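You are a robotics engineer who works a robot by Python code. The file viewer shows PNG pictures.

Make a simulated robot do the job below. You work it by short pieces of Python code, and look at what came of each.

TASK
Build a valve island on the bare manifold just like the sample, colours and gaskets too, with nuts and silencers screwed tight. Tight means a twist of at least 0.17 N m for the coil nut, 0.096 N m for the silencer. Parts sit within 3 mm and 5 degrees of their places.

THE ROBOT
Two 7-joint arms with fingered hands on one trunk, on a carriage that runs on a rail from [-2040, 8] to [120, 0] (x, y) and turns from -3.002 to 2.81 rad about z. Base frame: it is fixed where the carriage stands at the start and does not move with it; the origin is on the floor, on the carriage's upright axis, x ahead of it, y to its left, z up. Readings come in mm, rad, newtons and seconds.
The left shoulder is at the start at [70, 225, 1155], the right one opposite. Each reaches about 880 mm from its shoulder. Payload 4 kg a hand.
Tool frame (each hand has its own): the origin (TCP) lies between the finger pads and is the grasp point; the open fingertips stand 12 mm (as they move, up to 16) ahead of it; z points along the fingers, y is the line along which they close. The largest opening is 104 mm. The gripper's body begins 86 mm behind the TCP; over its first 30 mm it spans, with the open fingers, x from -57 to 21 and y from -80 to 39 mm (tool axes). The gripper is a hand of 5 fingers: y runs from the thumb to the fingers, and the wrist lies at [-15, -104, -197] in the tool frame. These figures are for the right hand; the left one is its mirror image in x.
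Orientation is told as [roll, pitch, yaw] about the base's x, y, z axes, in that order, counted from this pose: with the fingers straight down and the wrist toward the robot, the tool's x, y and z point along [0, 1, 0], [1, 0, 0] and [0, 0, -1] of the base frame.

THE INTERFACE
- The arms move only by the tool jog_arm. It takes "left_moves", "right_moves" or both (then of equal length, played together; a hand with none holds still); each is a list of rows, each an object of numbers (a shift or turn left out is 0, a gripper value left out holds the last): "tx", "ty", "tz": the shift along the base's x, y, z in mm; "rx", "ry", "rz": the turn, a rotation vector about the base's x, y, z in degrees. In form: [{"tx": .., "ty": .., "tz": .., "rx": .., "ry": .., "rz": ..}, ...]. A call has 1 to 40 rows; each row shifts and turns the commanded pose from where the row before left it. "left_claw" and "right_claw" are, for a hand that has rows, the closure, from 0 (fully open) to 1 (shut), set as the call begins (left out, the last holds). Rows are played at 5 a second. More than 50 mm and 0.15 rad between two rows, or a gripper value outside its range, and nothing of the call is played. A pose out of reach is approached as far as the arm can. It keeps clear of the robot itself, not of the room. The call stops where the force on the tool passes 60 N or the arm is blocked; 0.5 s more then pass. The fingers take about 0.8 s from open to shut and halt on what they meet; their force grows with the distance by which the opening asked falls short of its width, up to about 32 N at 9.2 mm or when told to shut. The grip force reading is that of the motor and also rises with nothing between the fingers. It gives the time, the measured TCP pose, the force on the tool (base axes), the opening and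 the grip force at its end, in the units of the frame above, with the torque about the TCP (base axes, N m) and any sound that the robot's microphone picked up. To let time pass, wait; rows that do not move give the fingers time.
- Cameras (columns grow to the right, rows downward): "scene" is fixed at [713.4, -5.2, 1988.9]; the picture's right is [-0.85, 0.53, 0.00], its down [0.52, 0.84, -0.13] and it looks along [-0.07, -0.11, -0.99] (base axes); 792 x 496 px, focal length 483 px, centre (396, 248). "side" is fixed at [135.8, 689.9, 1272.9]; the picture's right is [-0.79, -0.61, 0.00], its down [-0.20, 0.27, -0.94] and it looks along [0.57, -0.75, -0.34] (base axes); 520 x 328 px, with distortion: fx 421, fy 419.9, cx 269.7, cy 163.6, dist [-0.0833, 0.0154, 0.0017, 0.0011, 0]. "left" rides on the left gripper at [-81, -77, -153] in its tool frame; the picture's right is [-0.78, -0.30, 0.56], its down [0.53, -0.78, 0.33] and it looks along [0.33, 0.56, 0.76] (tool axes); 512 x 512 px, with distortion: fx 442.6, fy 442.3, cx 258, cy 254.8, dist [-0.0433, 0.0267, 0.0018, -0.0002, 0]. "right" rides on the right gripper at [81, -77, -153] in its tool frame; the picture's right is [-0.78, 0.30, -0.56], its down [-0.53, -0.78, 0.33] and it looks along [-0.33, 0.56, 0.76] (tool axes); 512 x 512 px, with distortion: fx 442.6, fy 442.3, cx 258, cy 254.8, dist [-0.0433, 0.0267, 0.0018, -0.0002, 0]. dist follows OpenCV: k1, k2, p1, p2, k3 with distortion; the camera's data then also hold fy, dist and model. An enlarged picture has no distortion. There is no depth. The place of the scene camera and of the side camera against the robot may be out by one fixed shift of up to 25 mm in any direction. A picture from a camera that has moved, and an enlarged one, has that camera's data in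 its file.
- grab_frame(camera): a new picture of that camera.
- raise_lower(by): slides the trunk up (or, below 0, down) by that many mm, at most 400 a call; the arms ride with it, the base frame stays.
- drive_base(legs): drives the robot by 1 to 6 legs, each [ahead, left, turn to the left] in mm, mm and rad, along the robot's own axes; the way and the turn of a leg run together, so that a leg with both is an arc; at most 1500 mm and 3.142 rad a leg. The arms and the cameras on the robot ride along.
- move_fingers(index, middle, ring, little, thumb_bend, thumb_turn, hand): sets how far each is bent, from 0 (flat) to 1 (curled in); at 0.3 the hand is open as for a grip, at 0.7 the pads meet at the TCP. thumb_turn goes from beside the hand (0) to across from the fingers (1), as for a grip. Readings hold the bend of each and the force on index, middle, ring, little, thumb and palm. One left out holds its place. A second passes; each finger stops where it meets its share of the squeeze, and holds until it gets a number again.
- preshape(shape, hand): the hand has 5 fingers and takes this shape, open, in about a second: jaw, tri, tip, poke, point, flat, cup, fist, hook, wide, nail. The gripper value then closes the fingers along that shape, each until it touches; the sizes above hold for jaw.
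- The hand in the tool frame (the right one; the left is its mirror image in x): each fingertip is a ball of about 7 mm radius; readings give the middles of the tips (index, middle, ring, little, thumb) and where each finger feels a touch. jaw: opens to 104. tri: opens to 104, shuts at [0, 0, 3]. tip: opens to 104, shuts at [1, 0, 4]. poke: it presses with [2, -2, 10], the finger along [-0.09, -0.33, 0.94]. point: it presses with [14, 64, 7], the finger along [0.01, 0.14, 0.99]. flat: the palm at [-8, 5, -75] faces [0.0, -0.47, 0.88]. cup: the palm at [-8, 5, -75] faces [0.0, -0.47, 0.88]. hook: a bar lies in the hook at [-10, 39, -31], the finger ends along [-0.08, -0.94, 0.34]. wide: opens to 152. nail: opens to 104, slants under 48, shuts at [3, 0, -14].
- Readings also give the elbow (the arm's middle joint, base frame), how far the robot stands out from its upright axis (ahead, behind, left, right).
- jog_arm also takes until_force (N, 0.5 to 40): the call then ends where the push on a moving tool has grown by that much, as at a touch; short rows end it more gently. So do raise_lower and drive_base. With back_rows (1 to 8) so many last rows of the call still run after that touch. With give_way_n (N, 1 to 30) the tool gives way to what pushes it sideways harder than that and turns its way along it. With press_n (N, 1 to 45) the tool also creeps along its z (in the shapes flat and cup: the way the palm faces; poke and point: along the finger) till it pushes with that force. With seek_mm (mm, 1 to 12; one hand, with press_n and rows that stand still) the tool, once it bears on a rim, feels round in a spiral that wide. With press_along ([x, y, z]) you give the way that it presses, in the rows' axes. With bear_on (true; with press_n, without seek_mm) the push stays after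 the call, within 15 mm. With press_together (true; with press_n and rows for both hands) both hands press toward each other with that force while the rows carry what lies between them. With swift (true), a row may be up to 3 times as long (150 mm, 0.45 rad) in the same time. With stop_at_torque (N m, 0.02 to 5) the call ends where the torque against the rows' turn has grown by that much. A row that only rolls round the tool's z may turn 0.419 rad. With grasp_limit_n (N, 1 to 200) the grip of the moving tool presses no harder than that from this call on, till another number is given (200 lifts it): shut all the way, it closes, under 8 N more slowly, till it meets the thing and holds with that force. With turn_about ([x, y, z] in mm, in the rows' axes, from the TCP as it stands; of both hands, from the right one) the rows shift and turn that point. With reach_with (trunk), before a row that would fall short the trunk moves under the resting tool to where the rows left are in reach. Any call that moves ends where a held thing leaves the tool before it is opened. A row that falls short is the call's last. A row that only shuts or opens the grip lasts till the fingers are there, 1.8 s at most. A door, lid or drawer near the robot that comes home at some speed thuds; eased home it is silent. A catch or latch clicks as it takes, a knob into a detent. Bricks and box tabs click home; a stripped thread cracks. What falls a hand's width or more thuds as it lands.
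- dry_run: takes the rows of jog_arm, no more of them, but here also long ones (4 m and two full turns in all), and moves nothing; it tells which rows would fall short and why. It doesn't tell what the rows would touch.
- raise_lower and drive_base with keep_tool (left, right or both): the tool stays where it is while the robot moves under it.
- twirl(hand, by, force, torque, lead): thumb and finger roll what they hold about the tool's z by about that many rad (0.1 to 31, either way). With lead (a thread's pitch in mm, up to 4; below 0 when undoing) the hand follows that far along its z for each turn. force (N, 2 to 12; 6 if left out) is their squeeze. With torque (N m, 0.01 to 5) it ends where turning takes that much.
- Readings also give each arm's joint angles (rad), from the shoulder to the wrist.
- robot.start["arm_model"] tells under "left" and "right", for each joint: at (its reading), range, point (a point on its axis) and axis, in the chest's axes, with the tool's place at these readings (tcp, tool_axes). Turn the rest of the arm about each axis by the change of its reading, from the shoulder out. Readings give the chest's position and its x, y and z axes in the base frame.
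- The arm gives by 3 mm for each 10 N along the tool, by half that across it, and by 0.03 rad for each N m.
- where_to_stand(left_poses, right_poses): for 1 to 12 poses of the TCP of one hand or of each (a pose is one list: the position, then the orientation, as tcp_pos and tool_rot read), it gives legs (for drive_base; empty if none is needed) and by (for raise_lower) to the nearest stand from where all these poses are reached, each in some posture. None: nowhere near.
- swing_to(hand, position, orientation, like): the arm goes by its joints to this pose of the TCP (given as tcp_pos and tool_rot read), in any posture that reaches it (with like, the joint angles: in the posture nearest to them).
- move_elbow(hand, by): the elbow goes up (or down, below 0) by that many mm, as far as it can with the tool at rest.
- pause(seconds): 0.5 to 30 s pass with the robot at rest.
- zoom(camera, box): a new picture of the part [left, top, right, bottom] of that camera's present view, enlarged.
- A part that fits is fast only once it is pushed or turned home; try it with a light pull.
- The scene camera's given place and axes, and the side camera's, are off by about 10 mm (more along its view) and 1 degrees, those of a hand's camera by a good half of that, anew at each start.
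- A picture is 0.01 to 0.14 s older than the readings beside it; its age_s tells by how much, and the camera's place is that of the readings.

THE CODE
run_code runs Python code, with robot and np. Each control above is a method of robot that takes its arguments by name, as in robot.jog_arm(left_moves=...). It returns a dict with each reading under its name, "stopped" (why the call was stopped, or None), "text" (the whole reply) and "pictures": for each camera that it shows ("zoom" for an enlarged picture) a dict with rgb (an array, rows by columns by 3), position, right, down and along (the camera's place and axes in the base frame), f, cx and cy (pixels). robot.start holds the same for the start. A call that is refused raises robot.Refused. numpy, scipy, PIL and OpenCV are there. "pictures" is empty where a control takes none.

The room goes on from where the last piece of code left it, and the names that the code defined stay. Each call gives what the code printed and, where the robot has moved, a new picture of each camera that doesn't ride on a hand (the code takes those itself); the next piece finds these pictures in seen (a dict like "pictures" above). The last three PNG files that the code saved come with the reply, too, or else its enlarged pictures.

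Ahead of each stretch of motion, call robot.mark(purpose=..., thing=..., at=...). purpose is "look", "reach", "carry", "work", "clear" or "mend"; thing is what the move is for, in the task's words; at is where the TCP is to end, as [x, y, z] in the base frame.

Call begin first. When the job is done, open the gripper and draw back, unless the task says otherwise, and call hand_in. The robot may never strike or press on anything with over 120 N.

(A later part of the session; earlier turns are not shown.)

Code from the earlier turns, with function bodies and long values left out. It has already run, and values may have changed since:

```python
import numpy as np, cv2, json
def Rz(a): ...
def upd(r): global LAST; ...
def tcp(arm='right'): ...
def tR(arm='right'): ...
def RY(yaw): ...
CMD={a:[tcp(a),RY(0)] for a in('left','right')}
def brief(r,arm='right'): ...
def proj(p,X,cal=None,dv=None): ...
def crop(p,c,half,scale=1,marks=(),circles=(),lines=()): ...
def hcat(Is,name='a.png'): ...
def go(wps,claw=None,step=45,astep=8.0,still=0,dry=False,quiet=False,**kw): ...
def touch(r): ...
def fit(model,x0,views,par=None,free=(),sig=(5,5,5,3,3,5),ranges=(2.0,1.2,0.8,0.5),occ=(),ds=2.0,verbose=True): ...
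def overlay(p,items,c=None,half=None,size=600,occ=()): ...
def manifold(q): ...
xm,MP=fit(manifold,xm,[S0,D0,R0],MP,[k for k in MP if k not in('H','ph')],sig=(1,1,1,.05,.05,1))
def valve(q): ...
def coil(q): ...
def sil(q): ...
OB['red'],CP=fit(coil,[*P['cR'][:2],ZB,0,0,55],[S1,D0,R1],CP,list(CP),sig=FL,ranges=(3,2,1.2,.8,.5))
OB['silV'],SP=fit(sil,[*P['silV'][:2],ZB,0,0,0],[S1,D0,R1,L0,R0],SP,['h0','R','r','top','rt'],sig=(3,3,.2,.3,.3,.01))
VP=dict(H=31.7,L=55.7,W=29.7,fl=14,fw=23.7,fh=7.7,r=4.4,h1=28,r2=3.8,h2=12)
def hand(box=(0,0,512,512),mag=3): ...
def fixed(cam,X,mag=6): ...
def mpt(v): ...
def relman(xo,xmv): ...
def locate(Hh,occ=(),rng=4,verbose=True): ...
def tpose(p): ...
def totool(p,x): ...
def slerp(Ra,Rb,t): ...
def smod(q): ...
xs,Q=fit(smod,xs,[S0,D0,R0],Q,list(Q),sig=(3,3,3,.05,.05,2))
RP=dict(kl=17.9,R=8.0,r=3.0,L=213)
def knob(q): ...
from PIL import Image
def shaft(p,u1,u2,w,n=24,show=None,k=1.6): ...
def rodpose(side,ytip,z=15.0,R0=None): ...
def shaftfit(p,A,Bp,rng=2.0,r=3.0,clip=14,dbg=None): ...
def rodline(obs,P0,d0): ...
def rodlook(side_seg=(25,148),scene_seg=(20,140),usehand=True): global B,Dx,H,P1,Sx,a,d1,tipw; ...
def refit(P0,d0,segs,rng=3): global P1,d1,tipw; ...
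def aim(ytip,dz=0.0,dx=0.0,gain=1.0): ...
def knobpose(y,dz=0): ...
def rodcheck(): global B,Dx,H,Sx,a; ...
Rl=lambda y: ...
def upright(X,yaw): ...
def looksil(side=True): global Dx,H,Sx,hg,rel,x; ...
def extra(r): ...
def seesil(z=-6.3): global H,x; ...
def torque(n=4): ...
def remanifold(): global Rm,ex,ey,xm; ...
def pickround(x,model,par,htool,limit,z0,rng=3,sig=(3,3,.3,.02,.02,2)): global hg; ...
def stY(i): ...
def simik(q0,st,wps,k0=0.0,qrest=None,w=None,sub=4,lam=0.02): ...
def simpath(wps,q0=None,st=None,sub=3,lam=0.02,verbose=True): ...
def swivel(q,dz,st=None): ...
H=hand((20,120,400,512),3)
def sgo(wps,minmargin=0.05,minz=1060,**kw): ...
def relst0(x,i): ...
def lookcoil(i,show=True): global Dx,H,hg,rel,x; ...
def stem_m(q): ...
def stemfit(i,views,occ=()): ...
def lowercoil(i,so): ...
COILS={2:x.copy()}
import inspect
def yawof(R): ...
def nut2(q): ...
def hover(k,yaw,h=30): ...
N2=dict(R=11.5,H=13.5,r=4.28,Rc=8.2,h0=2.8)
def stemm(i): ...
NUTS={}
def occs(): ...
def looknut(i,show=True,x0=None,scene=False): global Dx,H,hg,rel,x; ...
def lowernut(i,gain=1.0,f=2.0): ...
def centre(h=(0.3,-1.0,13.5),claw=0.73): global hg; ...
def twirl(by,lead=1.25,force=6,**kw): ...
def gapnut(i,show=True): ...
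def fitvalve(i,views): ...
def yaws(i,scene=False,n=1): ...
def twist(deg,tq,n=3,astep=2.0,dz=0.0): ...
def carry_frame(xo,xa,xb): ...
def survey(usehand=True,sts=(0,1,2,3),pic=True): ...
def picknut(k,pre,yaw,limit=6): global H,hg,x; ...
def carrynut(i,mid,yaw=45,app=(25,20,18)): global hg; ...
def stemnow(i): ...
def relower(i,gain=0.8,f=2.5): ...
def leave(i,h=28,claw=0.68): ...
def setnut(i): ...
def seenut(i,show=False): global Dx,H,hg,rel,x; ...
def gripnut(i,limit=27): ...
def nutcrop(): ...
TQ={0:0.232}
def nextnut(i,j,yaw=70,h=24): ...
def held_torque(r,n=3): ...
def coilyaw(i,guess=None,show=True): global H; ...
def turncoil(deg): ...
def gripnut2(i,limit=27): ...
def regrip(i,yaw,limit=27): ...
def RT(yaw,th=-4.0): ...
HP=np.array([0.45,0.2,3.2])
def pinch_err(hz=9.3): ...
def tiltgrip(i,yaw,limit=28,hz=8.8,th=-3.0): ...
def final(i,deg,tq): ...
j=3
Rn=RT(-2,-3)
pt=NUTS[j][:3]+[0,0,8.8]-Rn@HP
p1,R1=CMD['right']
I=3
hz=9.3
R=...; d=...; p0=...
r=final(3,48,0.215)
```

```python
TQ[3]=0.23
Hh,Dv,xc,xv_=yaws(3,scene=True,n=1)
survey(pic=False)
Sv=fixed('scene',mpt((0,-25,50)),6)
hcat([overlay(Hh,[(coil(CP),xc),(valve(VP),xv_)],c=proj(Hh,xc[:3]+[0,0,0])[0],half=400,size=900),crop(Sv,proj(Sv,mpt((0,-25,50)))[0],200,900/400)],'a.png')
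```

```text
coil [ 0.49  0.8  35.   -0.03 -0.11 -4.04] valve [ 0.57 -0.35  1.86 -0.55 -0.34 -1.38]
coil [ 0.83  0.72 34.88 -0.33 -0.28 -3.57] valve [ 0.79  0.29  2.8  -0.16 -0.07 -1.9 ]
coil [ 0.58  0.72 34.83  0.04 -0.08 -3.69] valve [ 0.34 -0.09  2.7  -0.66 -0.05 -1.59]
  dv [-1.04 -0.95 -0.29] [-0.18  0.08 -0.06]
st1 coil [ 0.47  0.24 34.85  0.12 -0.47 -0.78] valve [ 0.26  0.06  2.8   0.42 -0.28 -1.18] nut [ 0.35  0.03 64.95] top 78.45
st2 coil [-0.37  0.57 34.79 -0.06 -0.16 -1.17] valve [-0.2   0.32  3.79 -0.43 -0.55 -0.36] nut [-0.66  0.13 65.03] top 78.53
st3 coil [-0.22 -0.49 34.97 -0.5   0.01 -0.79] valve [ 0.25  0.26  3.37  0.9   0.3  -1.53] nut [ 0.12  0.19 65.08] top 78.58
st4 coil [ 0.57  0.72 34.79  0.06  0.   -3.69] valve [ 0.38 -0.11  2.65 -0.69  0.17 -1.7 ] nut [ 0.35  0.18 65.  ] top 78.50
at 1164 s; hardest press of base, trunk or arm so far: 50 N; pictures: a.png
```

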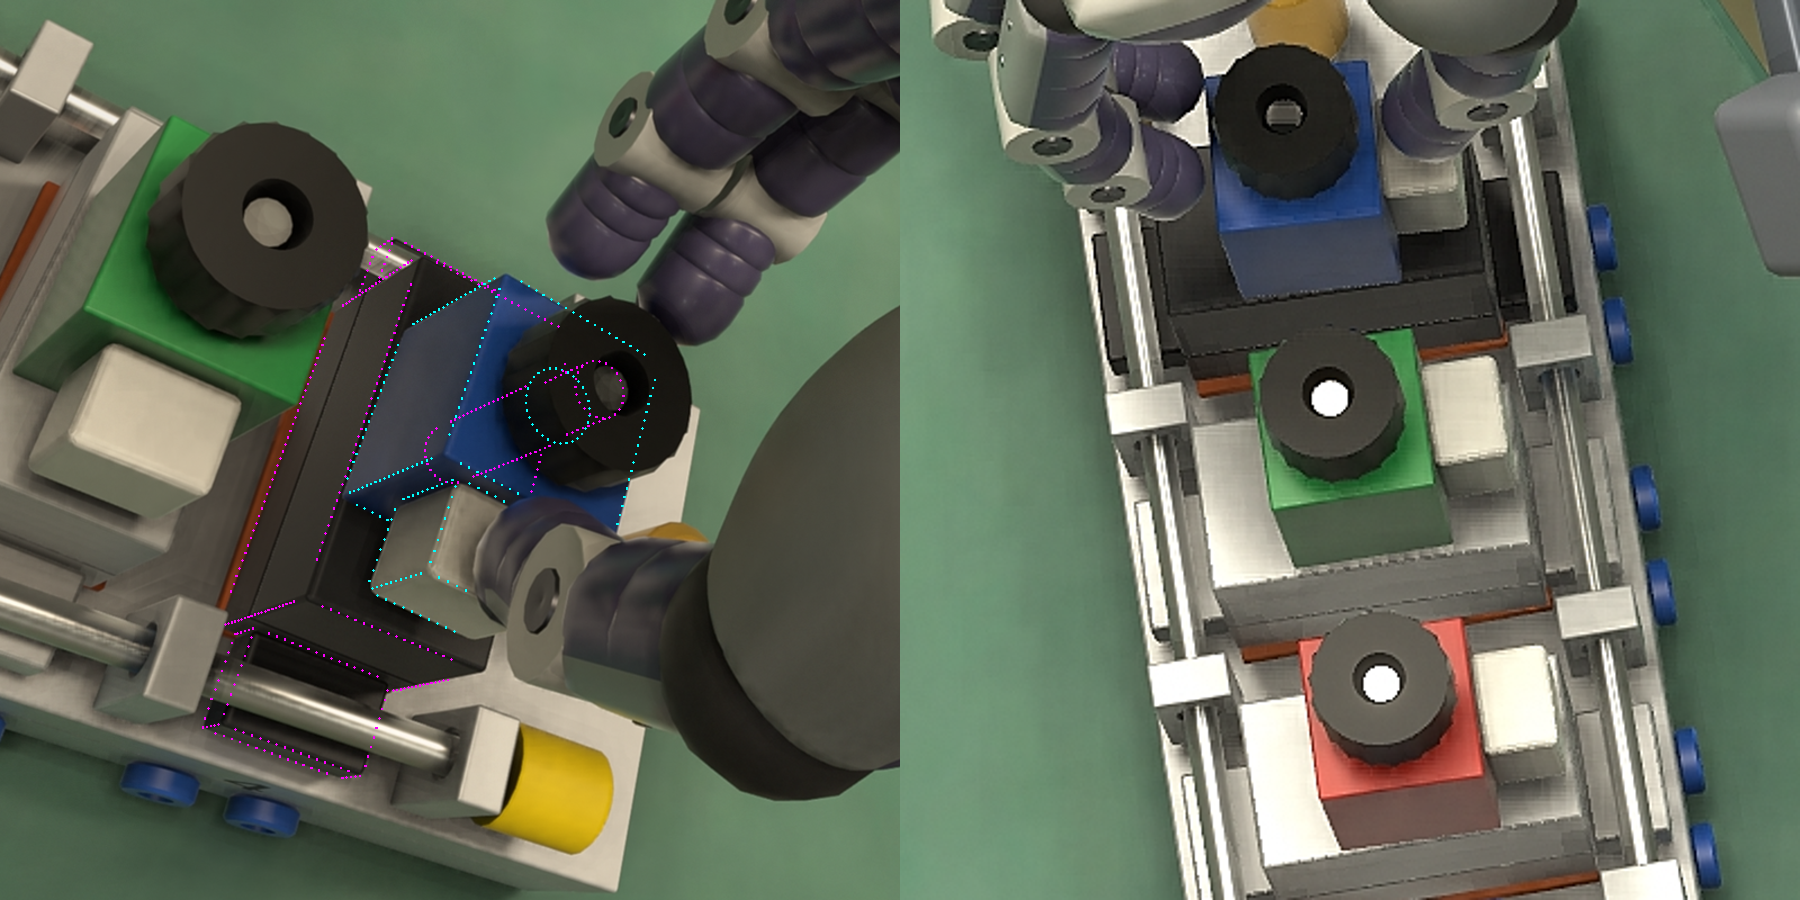

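```python
seenut(3)
p0,R=CMD['right'];a,B=tpose(H)
Rn=RY(xm[5]-2.0);hc2=np.array([0.45,6.0,24.5]);pt=np.r_[COILS[3][:2],mpt((0,0,34.9))[2]]-Rn@hc2+(p0-a)*0.6
robot.mark(purpose="mend",thing="blue coil on station 4",at=list(map(float,pt)))
r=sgo([(p0+[0,0,1],R),(np.r_[pt[:2],p0[2]+1],Rn),(pt,Rn,6)],claw=0.48,until_force=4);touch(r)
cy=coilyaw(3,(-5,-3,-1));print(totool(H,COILS[3])[0])
```

```text
nut rel [ 0.28  0.32 65.13] in tool [ 0.47  0.13 12.3 ] shift [-1.06 -0.97 -0.26]
margin 0.20 (j4 row 1/3) end [ 1.15  2.29 -1.39  2.29  1.11 -0.89  1.07] elbow end [ 178. -505. 1232.] z min 1229 max 1235 cam 109.0 err 0.0
t 1166.0 stop: None | pos [573.8, -445.0, 947.6] rot [-0.11, 0.23, -25.1] F [-0.6, -0.8, 0.1] T [-0.01, -0.02, 0.02] w 52.6 g 0.1 ff [0.0, 0.0, 0.1, 0.0, 0.1, 0.0] q [1.14, 2.29, -1.38, 2.29, 1.11, -0.9, 1.08]
    ["right joints allow a turn about the tool's z of: [2.094, -3.84]", 'hardest press of base, trunk or arm so far: 50 N', 'stops so far: 1']
   elbow [179.7, -504.5, 1235.4] dq 0.01
   tips [9.2, 33.9, 3.6] [-8.7, 34.0, 4.9] [-0.5, -34.7, 3.2] touch None
nut rel [ 0.33  0.34 65.13] in tool [-0.08  6.02 -5.4 ] shift [ 0.2  -0.66  0.37]
coil yaws [-3.8 -3.8 -3.7] -> [ 0.61  0.66 34.84 -0.08  0.02 -3.77]
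[ 0.35  6.41 24.89]
at 1166 s; hardest press of base, trunk or arm so far: 50 N; pictures: scene, side, a.png
```

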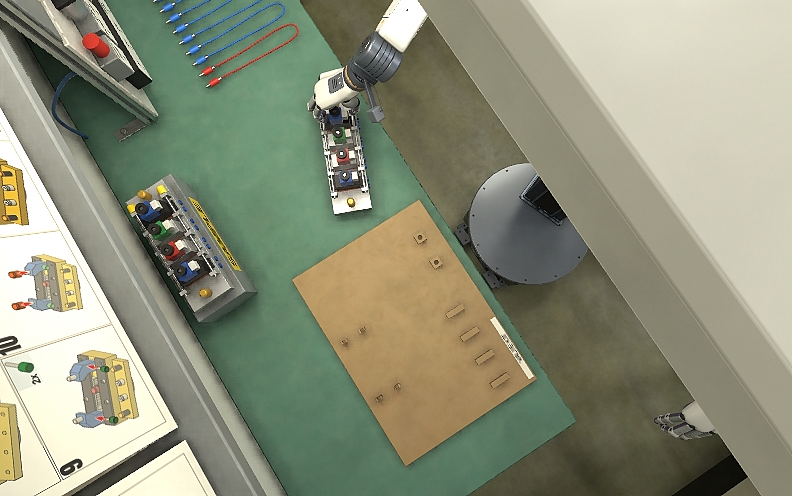

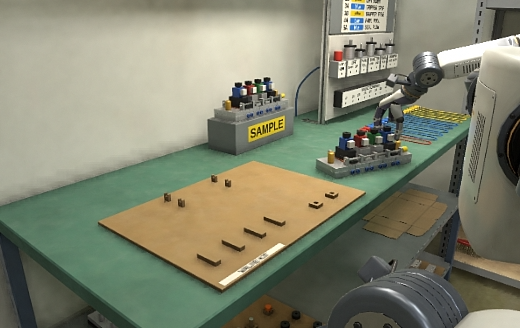

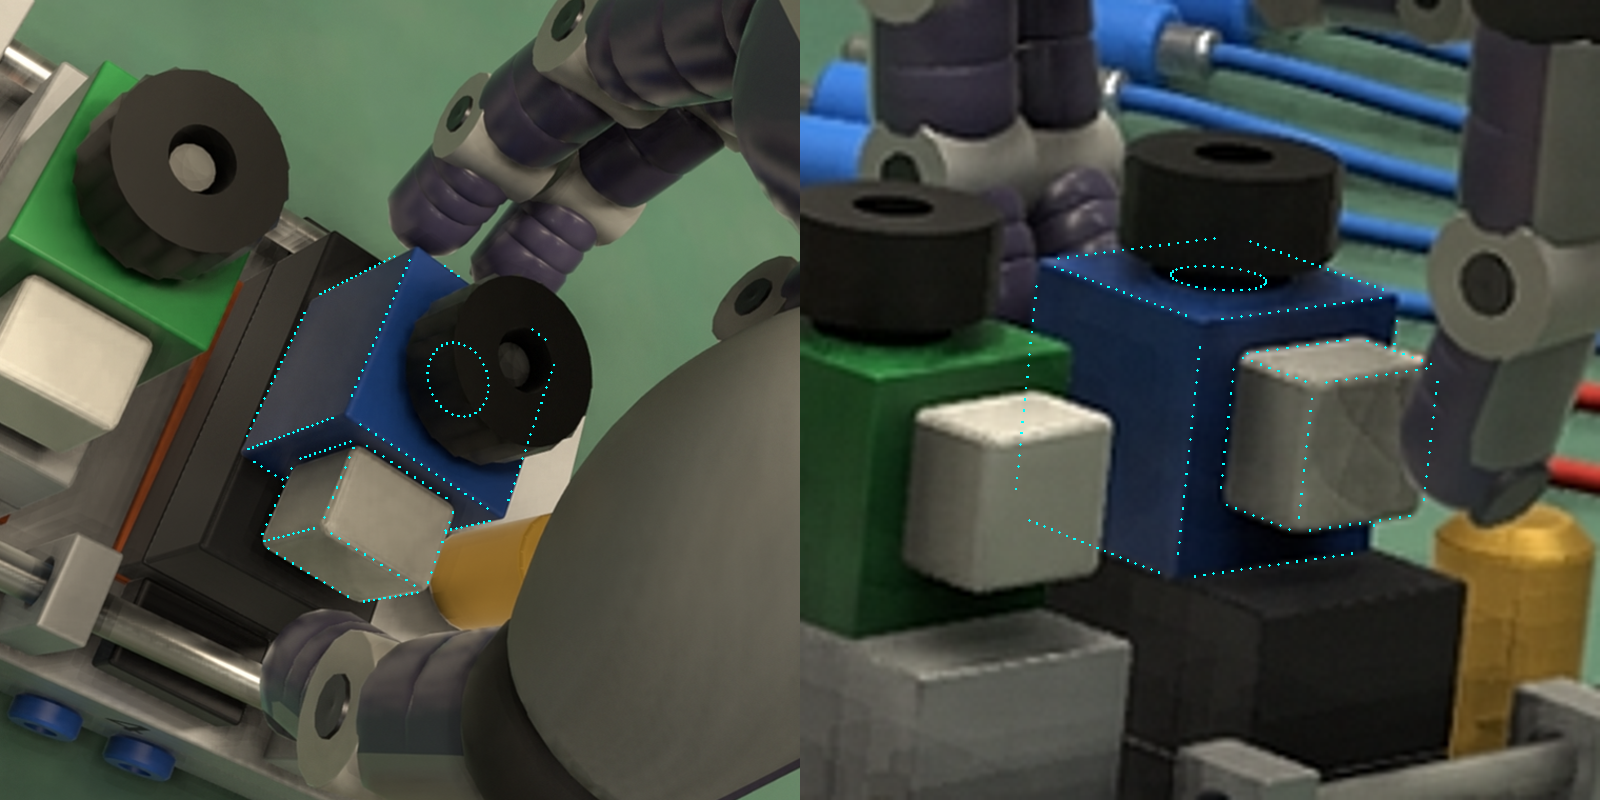

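```python
r=go([],still=4,claw=1.0,grasp_limit_n=7);touch(r)
cy=coilyaw(3,(-5,-3,-1),show=False)
def turncoil(i,deg,tq=0.07):
    p0,R=CMD['right'];hc_=totool(H,COILS[i])[0];c=p0+R@hc_;Rn=Rz(np.radians(deg))@R
    return sgo([(c-Rn@hc_,Rn)],astep=1.5,stop_at_torque=tq)
r=turncoil(3,min(3.5,-0.7-cy))
cy=coilyaw(3,(-4,-2,0));Hh,Dv,xc,xv_=yaws(3,scene=True,n=1)
```

```text
t 1168.0 stop: None | pos [573.9, -445.0, 947.5] rot [-0.11, 0.23, -25.1] F [1.2, -0.3, 0.6] T [-0.01, -0.03, 0.01] w 36.5 g 7.1 ff [3.6, 3.8, 0.0, 0.0, 6.4, 0.0] q [1.15, 2.29, -1.38, 2.29, 1.11, -0.9, 1.08]
    ["right joints allow a turn about the tool's z of: [2.094, -3.84]", 'hardest press of base, trunk or arm so far: 50 N', 'stops so far: 1']
   tips [7.6, 25.7, 4.1] [-9.0, 24.9, 3.9] [0.5, -25.9, 3.0] touch [[8.3, 20.7, 3.3], [-8.7, 20.2, 4.0], None, None, [0.0, -21.1, 2.8]]
nut rel [-0.12  0.4  65.08] in tool [ 0.16  5.78 -5.99] shift [-0.17 -0.62 -0.13]
coil yaws [-3.5 -3.5 -3.5] -> [ 0.24  0.7  34.89 -0.25 -0.16 -3.52]
margin 0.23 (j4 row 1/1) end [ 1.15  2.3  -1.39  2.28  1.14 -0.85  1.  ] elbow end [ 175. -503. 1234.] z min 1234 max 1234 cam 109.0 err 0.0
t 1168.7 stop: None | pos [574.1, -445.1, 947.6] rot [0.0, 0.06, -22.46] F [0.6, -0.2, -0.2] T [0.01, -0.01, 0.0] w 36.7 g 7.3 ff [3.4, 3.5, 0.0, 0.1, 6.6, 0.0] q [1.14, 2.3, -1.39, 2.28, 1.13, -0.86, 1.02]
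    ["right joints allow a turn about the tool's z of: [2.094, -3.665]", 'hardest press of base, trunk or arm so far: 50 N', 'stops so far: 1']
   elbow [176.2, -505.0, 1233.6] dq 0.02
nut rel [-0.02  0.61 65.09] in tool [-0.08  5.58 -5.58] shift [-1.16 -0.72  1.26]
coil yaws [-2.7 -2.7 -2.7] -> [ 0.23  0.87 34.96 -0.52 -0.16 -2.67]
coil [ 0.02  1.01 35.25 -0.54 -0.04 -2.9 ] valve [ 0.01 -0.01  2.62 -0.73 -0.3  -0.54]
coil [ 0.41  0.88 34.96 -0.81 -0.37 -2.09] valve [ 0.88  0.28  2.84 -0.03 -0.07 -0.32]
coil [ 0.25  0.89 34.91 -0.24 -0.18 -2.32] valve [ 0.01  0.07  2.89 -0.77  0.02 -0.81]
  dv [-1.18 -0.71  1.24] [-0.2   0.05 -0.3 ]
at 1169 s; hardest press of base, trunk or arm so far: 50 N; pictures: scene, side, a.png
```

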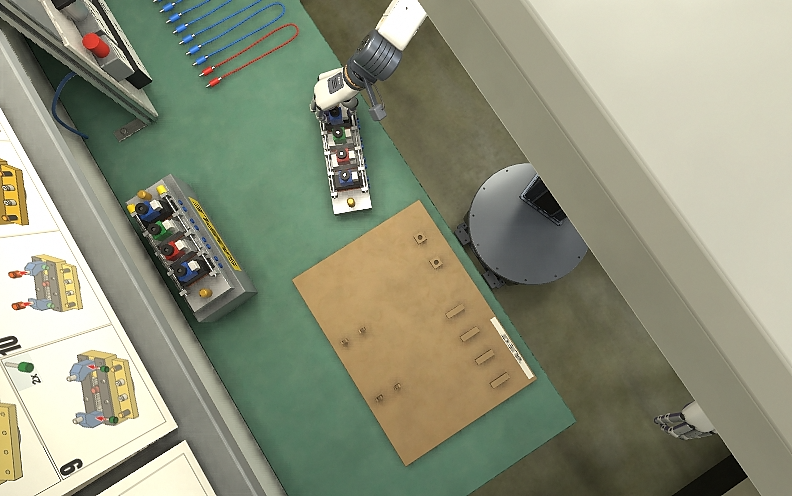

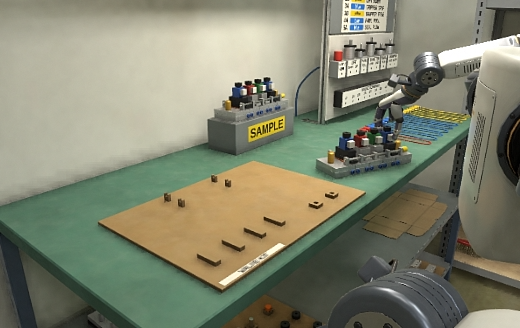

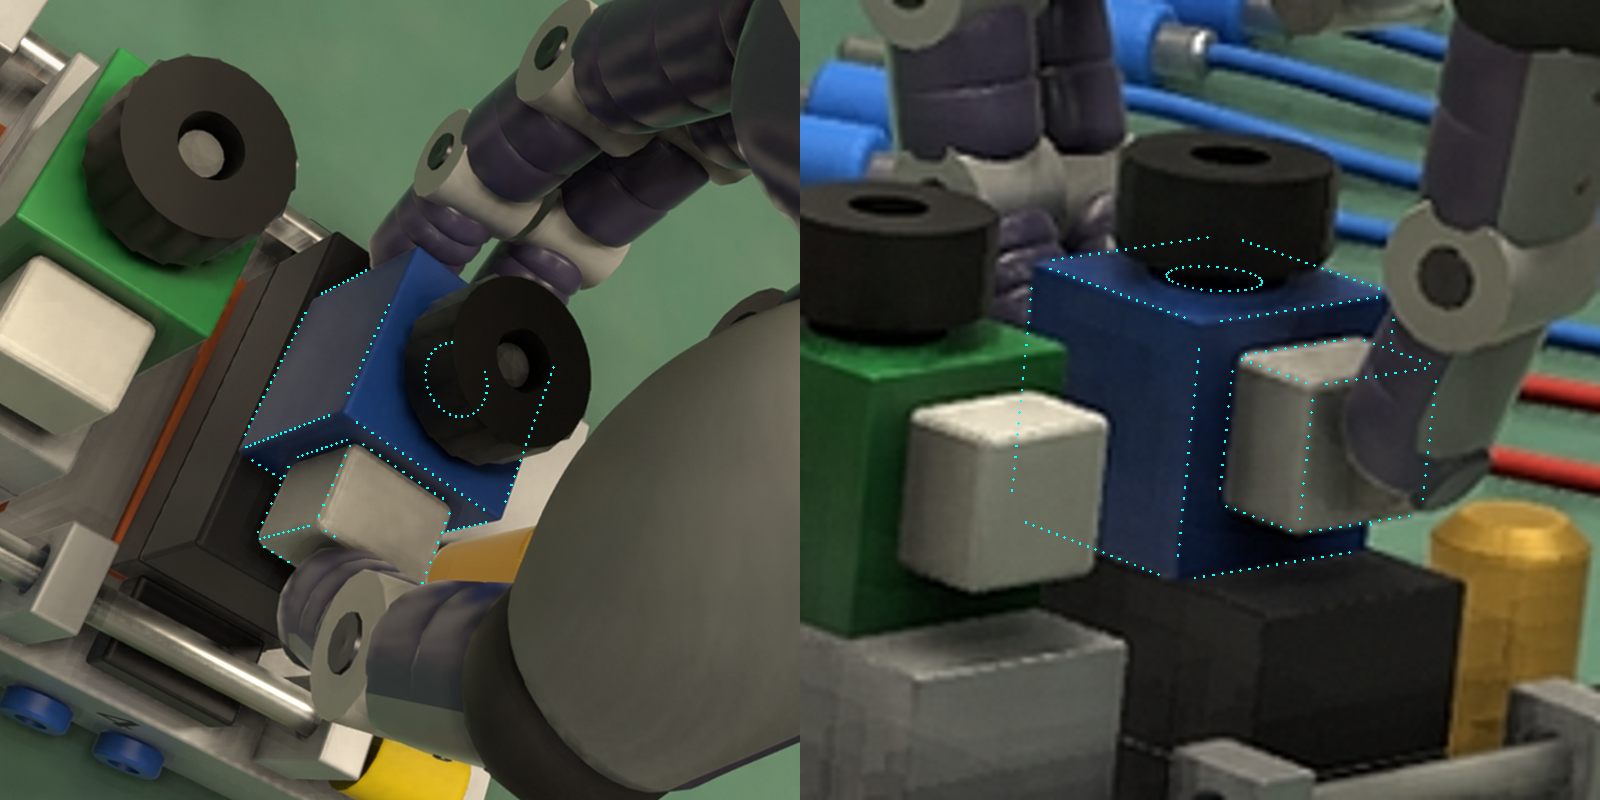

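```python
r=turncoil(3,2.0)
p0,R=CMD['right']
robot.mark(purpose="clear",thing="blue coil on station 4",at=list(map(float,p0+[0,0,60])))
r=go([],still=2,claw=0.48,grasp_limit_n=200,quiet=True)
r=sgo([(p0+[0,0,12],R),(p0+[0,0,60],R)],step=16,until_force=5)
cy=coilyaw(3,(-3,-1,1),show=False)
survey(pic=True)
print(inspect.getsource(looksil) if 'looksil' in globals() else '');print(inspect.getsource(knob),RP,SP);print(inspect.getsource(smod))
```

```text
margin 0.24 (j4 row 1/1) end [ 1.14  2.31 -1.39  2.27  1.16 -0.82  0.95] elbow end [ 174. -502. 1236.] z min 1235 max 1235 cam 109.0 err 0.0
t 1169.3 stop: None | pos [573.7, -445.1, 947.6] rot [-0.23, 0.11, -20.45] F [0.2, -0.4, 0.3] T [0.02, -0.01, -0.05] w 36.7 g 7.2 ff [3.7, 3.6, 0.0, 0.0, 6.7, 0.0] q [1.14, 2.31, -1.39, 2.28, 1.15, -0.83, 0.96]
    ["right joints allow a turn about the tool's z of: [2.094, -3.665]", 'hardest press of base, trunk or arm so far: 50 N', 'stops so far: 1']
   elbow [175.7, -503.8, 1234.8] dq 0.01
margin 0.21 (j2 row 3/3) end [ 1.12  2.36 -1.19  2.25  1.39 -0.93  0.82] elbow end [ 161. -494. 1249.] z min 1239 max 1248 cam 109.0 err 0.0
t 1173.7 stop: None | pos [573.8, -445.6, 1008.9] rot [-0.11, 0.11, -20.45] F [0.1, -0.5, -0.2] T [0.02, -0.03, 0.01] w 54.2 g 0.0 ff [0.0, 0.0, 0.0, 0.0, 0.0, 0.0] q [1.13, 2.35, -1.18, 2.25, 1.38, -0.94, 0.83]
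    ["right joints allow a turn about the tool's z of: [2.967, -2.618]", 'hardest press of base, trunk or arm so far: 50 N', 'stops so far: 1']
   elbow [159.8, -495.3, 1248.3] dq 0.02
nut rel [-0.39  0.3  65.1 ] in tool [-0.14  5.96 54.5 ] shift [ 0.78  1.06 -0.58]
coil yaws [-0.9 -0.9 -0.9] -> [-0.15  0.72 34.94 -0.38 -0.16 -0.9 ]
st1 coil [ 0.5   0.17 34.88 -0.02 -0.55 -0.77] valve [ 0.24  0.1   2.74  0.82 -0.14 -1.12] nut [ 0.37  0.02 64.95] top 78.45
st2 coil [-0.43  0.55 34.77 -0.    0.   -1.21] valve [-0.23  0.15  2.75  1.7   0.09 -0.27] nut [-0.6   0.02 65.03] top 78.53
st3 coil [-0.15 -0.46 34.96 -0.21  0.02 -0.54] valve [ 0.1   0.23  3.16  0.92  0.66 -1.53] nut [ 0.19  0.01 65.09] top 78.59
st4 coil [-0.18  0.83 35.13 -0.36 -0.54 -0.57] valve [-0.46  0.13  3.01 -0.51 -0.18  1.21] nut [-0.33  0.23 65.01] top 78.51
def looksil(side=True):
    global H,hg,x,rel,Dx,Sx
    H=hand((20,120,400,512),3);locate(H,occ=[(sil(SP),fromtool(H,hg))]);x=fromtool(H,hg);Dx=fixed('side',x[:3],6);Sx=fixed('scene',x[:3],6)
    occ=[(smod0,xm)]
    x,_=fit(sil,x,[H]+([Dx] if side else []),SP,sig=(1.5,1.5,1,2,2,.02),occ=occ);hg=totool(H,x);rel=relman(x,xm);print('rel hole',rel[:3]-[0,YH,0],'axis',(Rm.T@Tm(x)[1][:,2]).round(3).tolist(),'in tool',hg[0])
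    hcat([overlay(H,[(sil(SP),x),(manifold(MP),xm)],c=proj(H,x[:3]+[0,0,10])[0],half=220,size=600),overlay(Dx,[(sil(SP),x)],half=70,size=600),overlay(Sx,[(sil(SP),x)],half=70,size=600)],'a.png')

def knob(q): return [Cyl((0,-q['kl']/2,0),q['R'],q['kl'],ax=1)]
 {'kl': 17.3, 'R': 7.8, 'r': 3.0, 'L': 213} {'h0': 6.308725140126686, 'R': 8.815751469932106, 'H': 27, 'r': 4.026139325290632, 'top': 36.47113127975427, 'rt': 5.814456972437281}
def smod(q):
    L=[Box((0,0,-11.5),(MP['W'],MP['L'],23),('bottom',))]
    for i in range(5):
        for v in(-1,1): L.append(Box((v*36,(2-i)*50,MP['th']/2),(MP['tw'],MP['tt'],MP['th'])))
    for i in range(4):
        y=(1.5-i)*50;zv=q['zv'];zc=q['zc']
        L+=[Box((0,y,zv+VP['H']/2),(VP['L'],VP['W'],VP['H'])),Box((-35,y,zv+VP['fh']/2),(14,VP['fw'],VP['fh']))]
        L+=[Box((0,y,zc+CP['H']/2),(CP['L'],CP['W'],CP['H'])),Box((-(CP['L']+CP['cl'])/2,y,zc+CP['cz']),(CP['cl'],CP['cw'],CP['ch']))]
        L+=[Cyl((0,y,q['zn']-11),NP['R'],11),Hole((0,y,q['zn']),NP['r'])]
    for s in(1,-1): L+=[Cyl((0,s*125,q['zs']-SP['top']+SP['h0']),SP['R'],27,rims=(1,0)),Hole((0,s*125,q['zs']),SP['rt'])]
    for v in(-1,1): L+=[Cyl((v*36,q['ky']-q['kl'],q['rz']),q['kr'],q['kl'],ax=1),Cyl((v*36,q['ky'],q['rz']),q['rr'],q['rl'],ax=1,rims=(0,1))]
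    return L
at 1174 s; hardest press of base, trunk or arm so far: 50 N; pictures: scene, side, a.png
```

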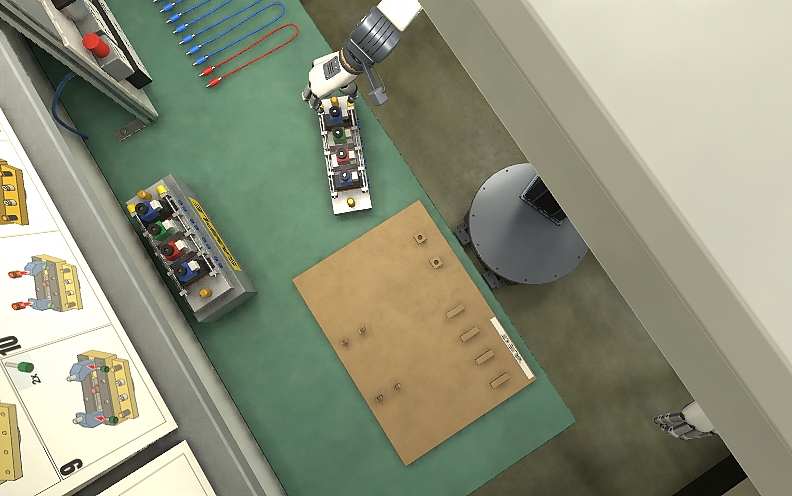

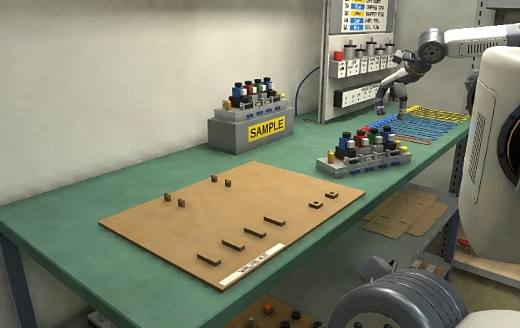

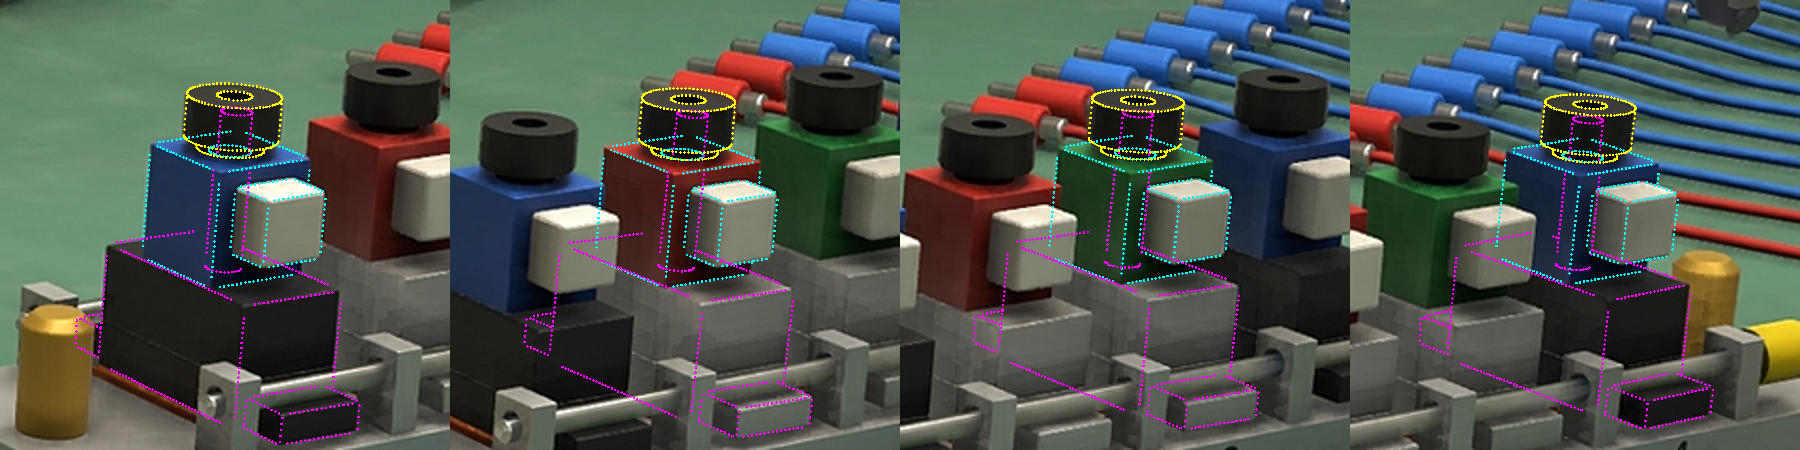

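```python
Hh=hand((0,120,392,512),3);locate(Hh,occ=occs(),verbose=False)
Sk=fixed('scene',mpt((0,-112,15)),6);Dk=fixed('side',mpt((-20,-112,15)),6)
oc=[(manifold(MP),xm)]+[(coil(CP),v) for v in COILS.values()]+[(nut2(N2),v) for v in NUTS.values()]+[(valve(VP),np.r_[mpt((0,stY(j),2.9)),0,0,xm[5]]) for j in range(4)]
KN=[]
for v in (-1,1):
    x0=np.r_[mpt((v*36,-113.2,14.5)),0,0,xm[5]]
    xk,_=fit(knob,x0,[Hh,Sk,Dk],RP,sig=(1,2,1,.5,.02,.5),occ=oc,verbose=False);KN.append(xk);print('knob',v,relman(xk,xm))
SI=[]
for s in (1,-1):
    x0=np.r_[mpt((0,s*125,Q['zs']-SP['top'])),0,0,0];V=[fixed('scene',x0[:3]+[0,0,20],6),fixed('side',x0[:3]+[0,0,20],6)]
    xs_,_=fit(sil,x0,V,SP,sig=(1,1,1,.5,.5,.02),occ=oc,verbose=False);SI.append(xs_);print('silencer',s,relman(xs_,xm)[:3],'top',relman(xs_,xm)[2]+SP['top'])
print('sample knob centre',Q['ky']-Q['kl']/2,'rz',Q['rz'],'sil top',Q['zs'])
St=fixed('scene',mpt((0,105,15)),6)
hcat([overlay(Hh,[(knob(RP),k) for k in KN],c=proj(Hh,mpt((0,-100,15)))[0],half=420,size=600),overlay(Sk,[(knob(RP),k) for k in KN],c=proj(Sk,mpt((0,-105,15)))[0],half=150,size=600),crop(St,proj(St,mpt((0,100,15)))[0],150,2)],'a.png')
```

```text
knob -1 [ -35.83 -114.02   14.42    0.16    0.06    0.15]
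knob 1 [  35.81 -113.2    14.44    0.16    0.06    0.03]
silencer 1 [  0.12 125.3   -5.96] top 30.512997228760817
silencer -1 [   0.11 -124.54   -5.9 ] top 30.57072499314466
sample knob centre -113.2563428821954 rz 14.782269048665606 sil top 29.66824420884432
at 1174 s; hardest press of base, trunk or arm so far: 50 N; pictures: a.png
```

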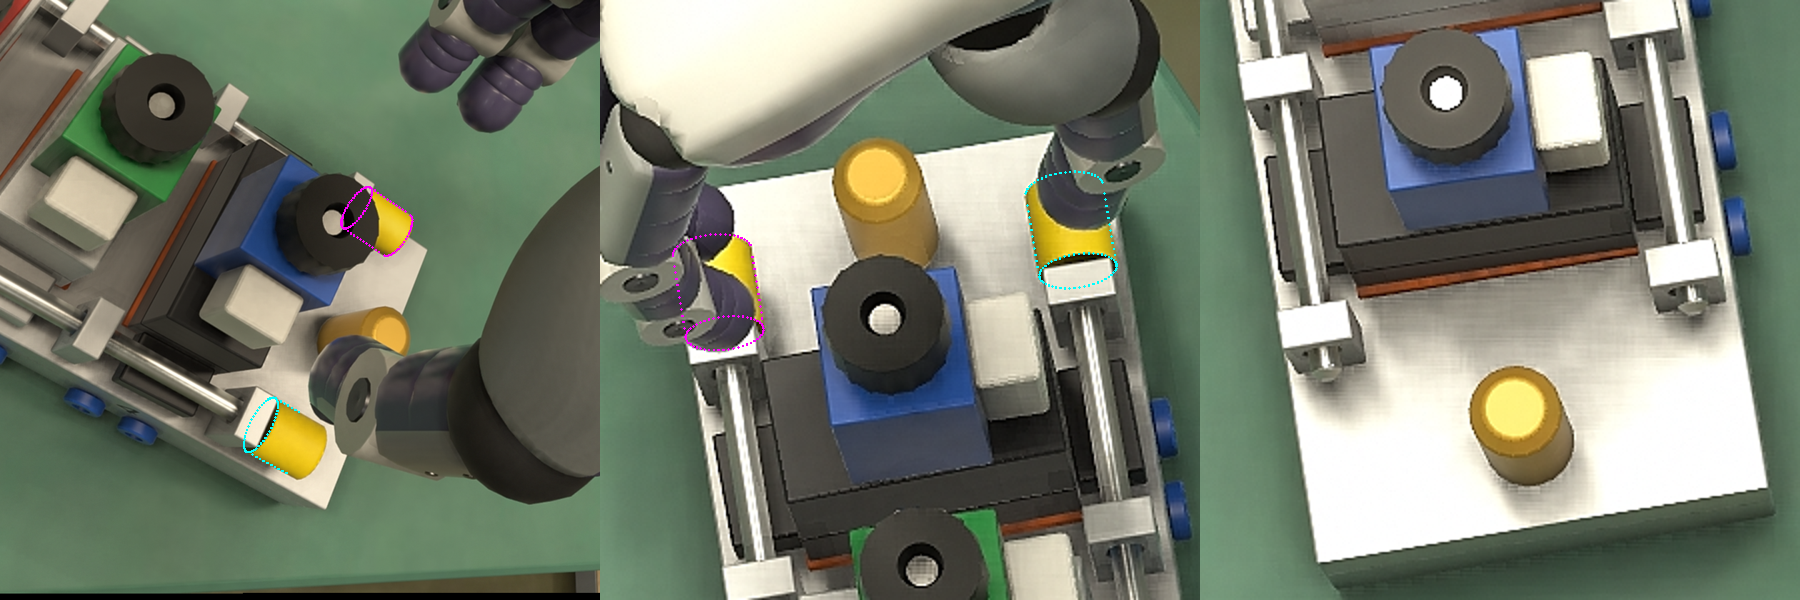

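```python
p0,R=CMD['right']
for tg,yw in (((560,-560,1130),-25),((600,-580,1140),-20),((540,-600,1120),-35),((520,-560,1140),-40)):
    wp=[(p0+[0,-10,45],R),(np.array(tg,float),RY(yw))];print(tg);simpath(wp)
```

```text
(560, -560, 1130)
margin 0.16 (j2 row 4/5) end [ 1.14  2.4  -0.95  1.83  1.73 -1.17  0.39] elbow end [ 150. -488. 1254.] z min 1248 max 1254 cam 109.0 err 0.0
(600, -580, 1140)
margin 0.19 (j2 row 2/6) end [ 1.09  2.26 -0.89  1.64  1.75 -1.2   0.24] elbow end [ 194. -503. 1248.] z min 1247 max 1250 cam 109.0 err 0.0
(540, -600, 1120)
margin 0.13 (j2 row 5/6) end [ 1.13  2.44 -1.02  1.79  1.67 -1.15  0.48] elbow end [ 139. -482. 1259.] z min 1248 max 1259 cam 109.0 err 0.0
(520, -560, 1140)
margin 0.04 (j2 row 6/6) end [ 1.1   2.52 -0.93  1.94  1.67 -1.21  0.67] elbow end [ 118. -465. 1276.] z min 1248 max 1275 cam 109.0 err 0.0
at 1174 s; hardest press of base, trunk or arm so far: 50 N; pictures: none, as the robot has not moved
```

```python
tg=np.array([590,-560,1120.])
robot.mark(purpose="clear",thing="valve island",at=list(map(float,tg)))
r=sgo([(p0+[0,-10,45],R),(tg,RY(-20))],claw=0.0,step=35)
xm_prev=xm.copy();remanifold()
survey(usehand=False,pic=False)
Sk=fixed('scene',mpt((0,-112,15)),6);Dk=fixed('side',mpt((-20,-112,15)),6)
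for v,k0 in zip((-1,1),KN):
    xk,_=fit(knob,k0,[Sk,Dk],RP,sig=(1,2,.3,.3,.02,.3),occ=oc,verbose=False);print('knob',v,relman(xk,xm)[:3])
a=robot.zoom(camera='side',box=[308,112,420,183])['pictures']['zoom'];b=robot.zoom(camera='side',box=[205,66,305,129])['pictures']['zoom']
im=lambda p,s:Image.fromarray(np.array(p['rgb'])).resize(s,Image.BICUBIC)
hcat([im(b,(890,561)),im(a,(890,561))],'a.png')
c=robot.zoom(camera='scene',box=[235,85,455,223])['pictures']['zoom'];d=robot.zoom(camera='scene',box=[70,175,290,313])['pictures']['zoom']
hcat([im(d,(890,557)),im(c,(890,557))],'b.png')
```

```text
margin 0.19 (j2 row 2/5) end [ 1.13  2.31 -0.96  1.77  1.73 -1.15  0.31] elbow end [ 176. -500. 1246.] z min 1246 max 1250 cam 109.0 err 0.0
t 1175.3 stop: None | pos [589.8, -558.9, 1118.3] rot [0.0, 0.11, -20.28] F [-0.1, 0.9, -0.5] T [0.0, 0.0, -0.01] w 102.9 g 0.1 ff [0.1, 0.1, 0.1, 0.1, 0.0, 0.0] q [1.12, 2.31, -0.96, 1.77, 1.73, -1.15, 0.32]
    ["right joints allow a turn about the tool's z of: [3.142, -2.094]", 'hardest press of base, trunk or arm so far: 50 N', 'stops so far: 1']
   elbow [175.8, -498.1, 1247.5] dq 0.01
manifold [ 608.24 -379.39  888.93   -0.     -0.06  -23.02] moved [ 0.03 -0.01 -0.    0.   -0.    0.01]
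st1 coil [ 0.53  0.15 34.89 -0.03 -0.67 -0.76] valve [ 0.24  0.1   2.79  0.84 -0.26 -1.13] nut [ 0.33  0.01 64.96] top 78.46
st2 coil [-0.41  0.49 34.79 -0.14 -0.13 -1.16] valve [-0.26  0.31  3.34  0.74 -0.01 -0.34] nut [-0.4  -0.03 64.96] top 78.46
st3 coil [ 0.02 -0.63 34.96 -0.33 -0.34 -0.34] valve [ 0.07  0.67  3.43  1.23  0.55 -1.58] nut [ 0.36 -0.05 65.09] top 78.59
st4 coil [-0.1   0.84 35.16 -0.39 -1.07 -0.  ] valve [-0.19  0.47  3.86  0.52 -1.37  1.78] nut [-0.24  0.1  65.04] top 78.54
knob -1 [ -35.69 -114.04   14.4 ]
knob 1 [  35.79 -113.25   14.44]
at 1175 s; hardest press of base, trunk or arm so far: 50 N; pictures: scene, side, a.png, b.png
```

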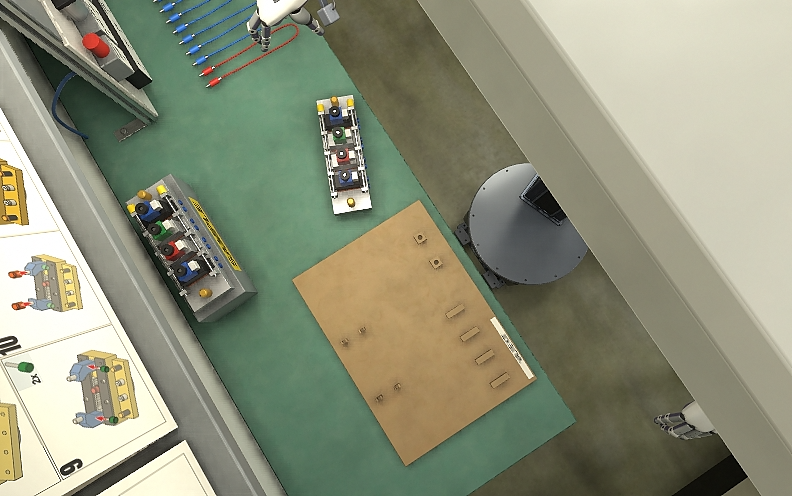

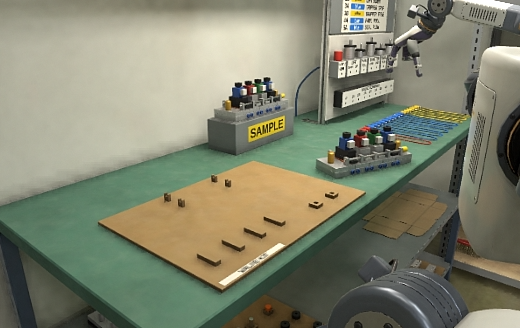

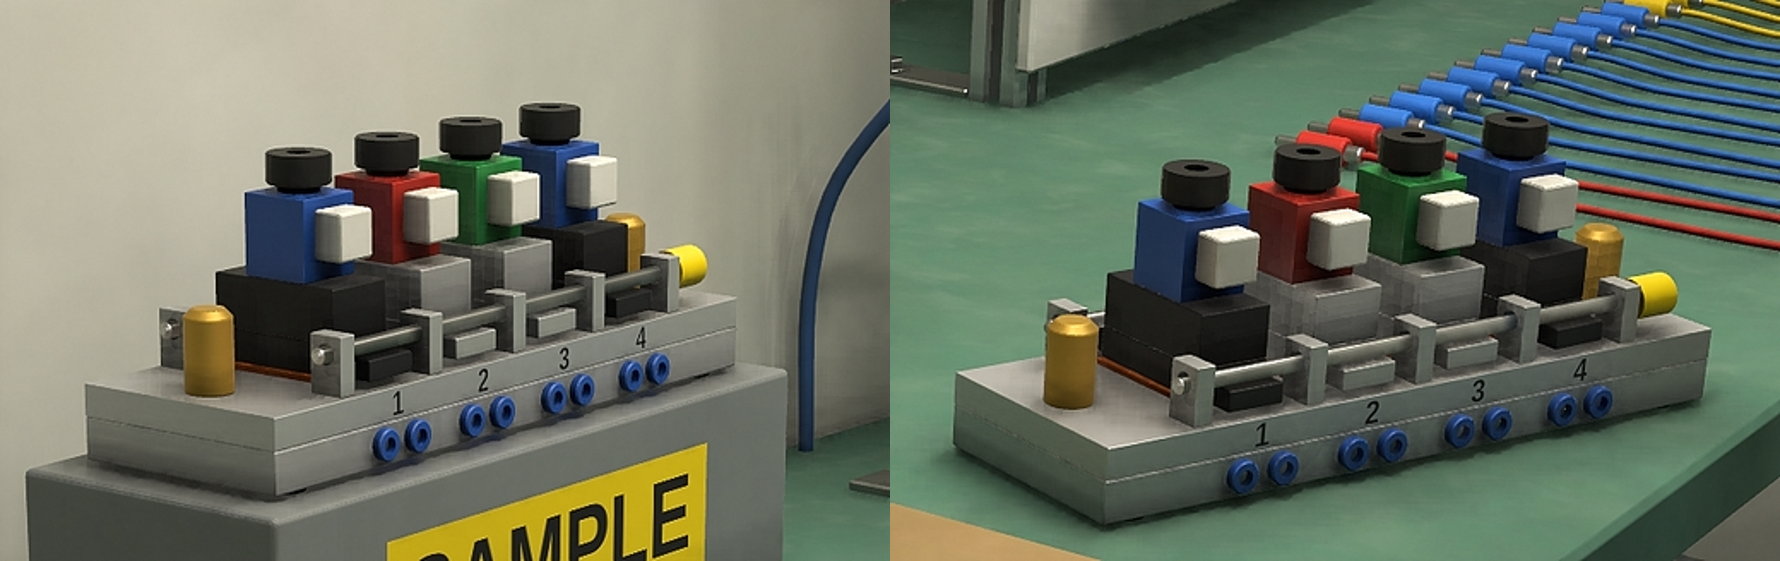

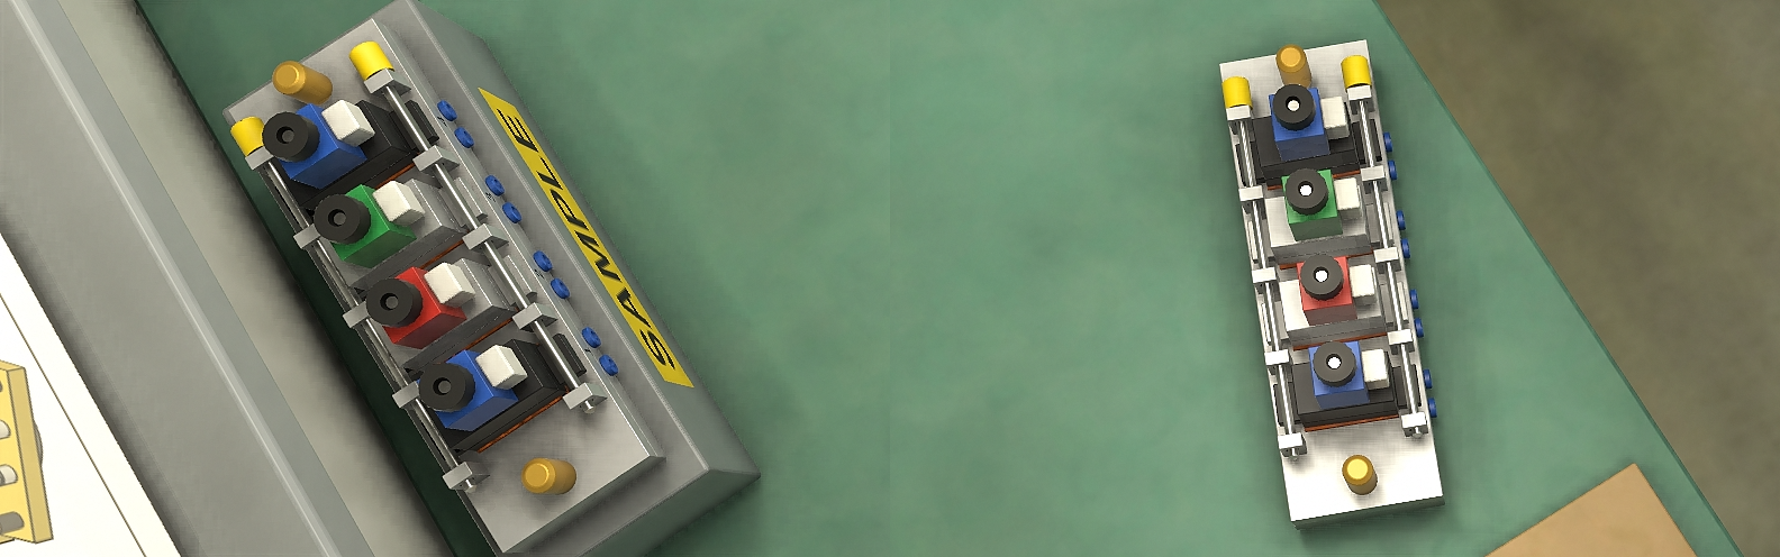

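Request:
hand_in()

```text
Handed in.
```

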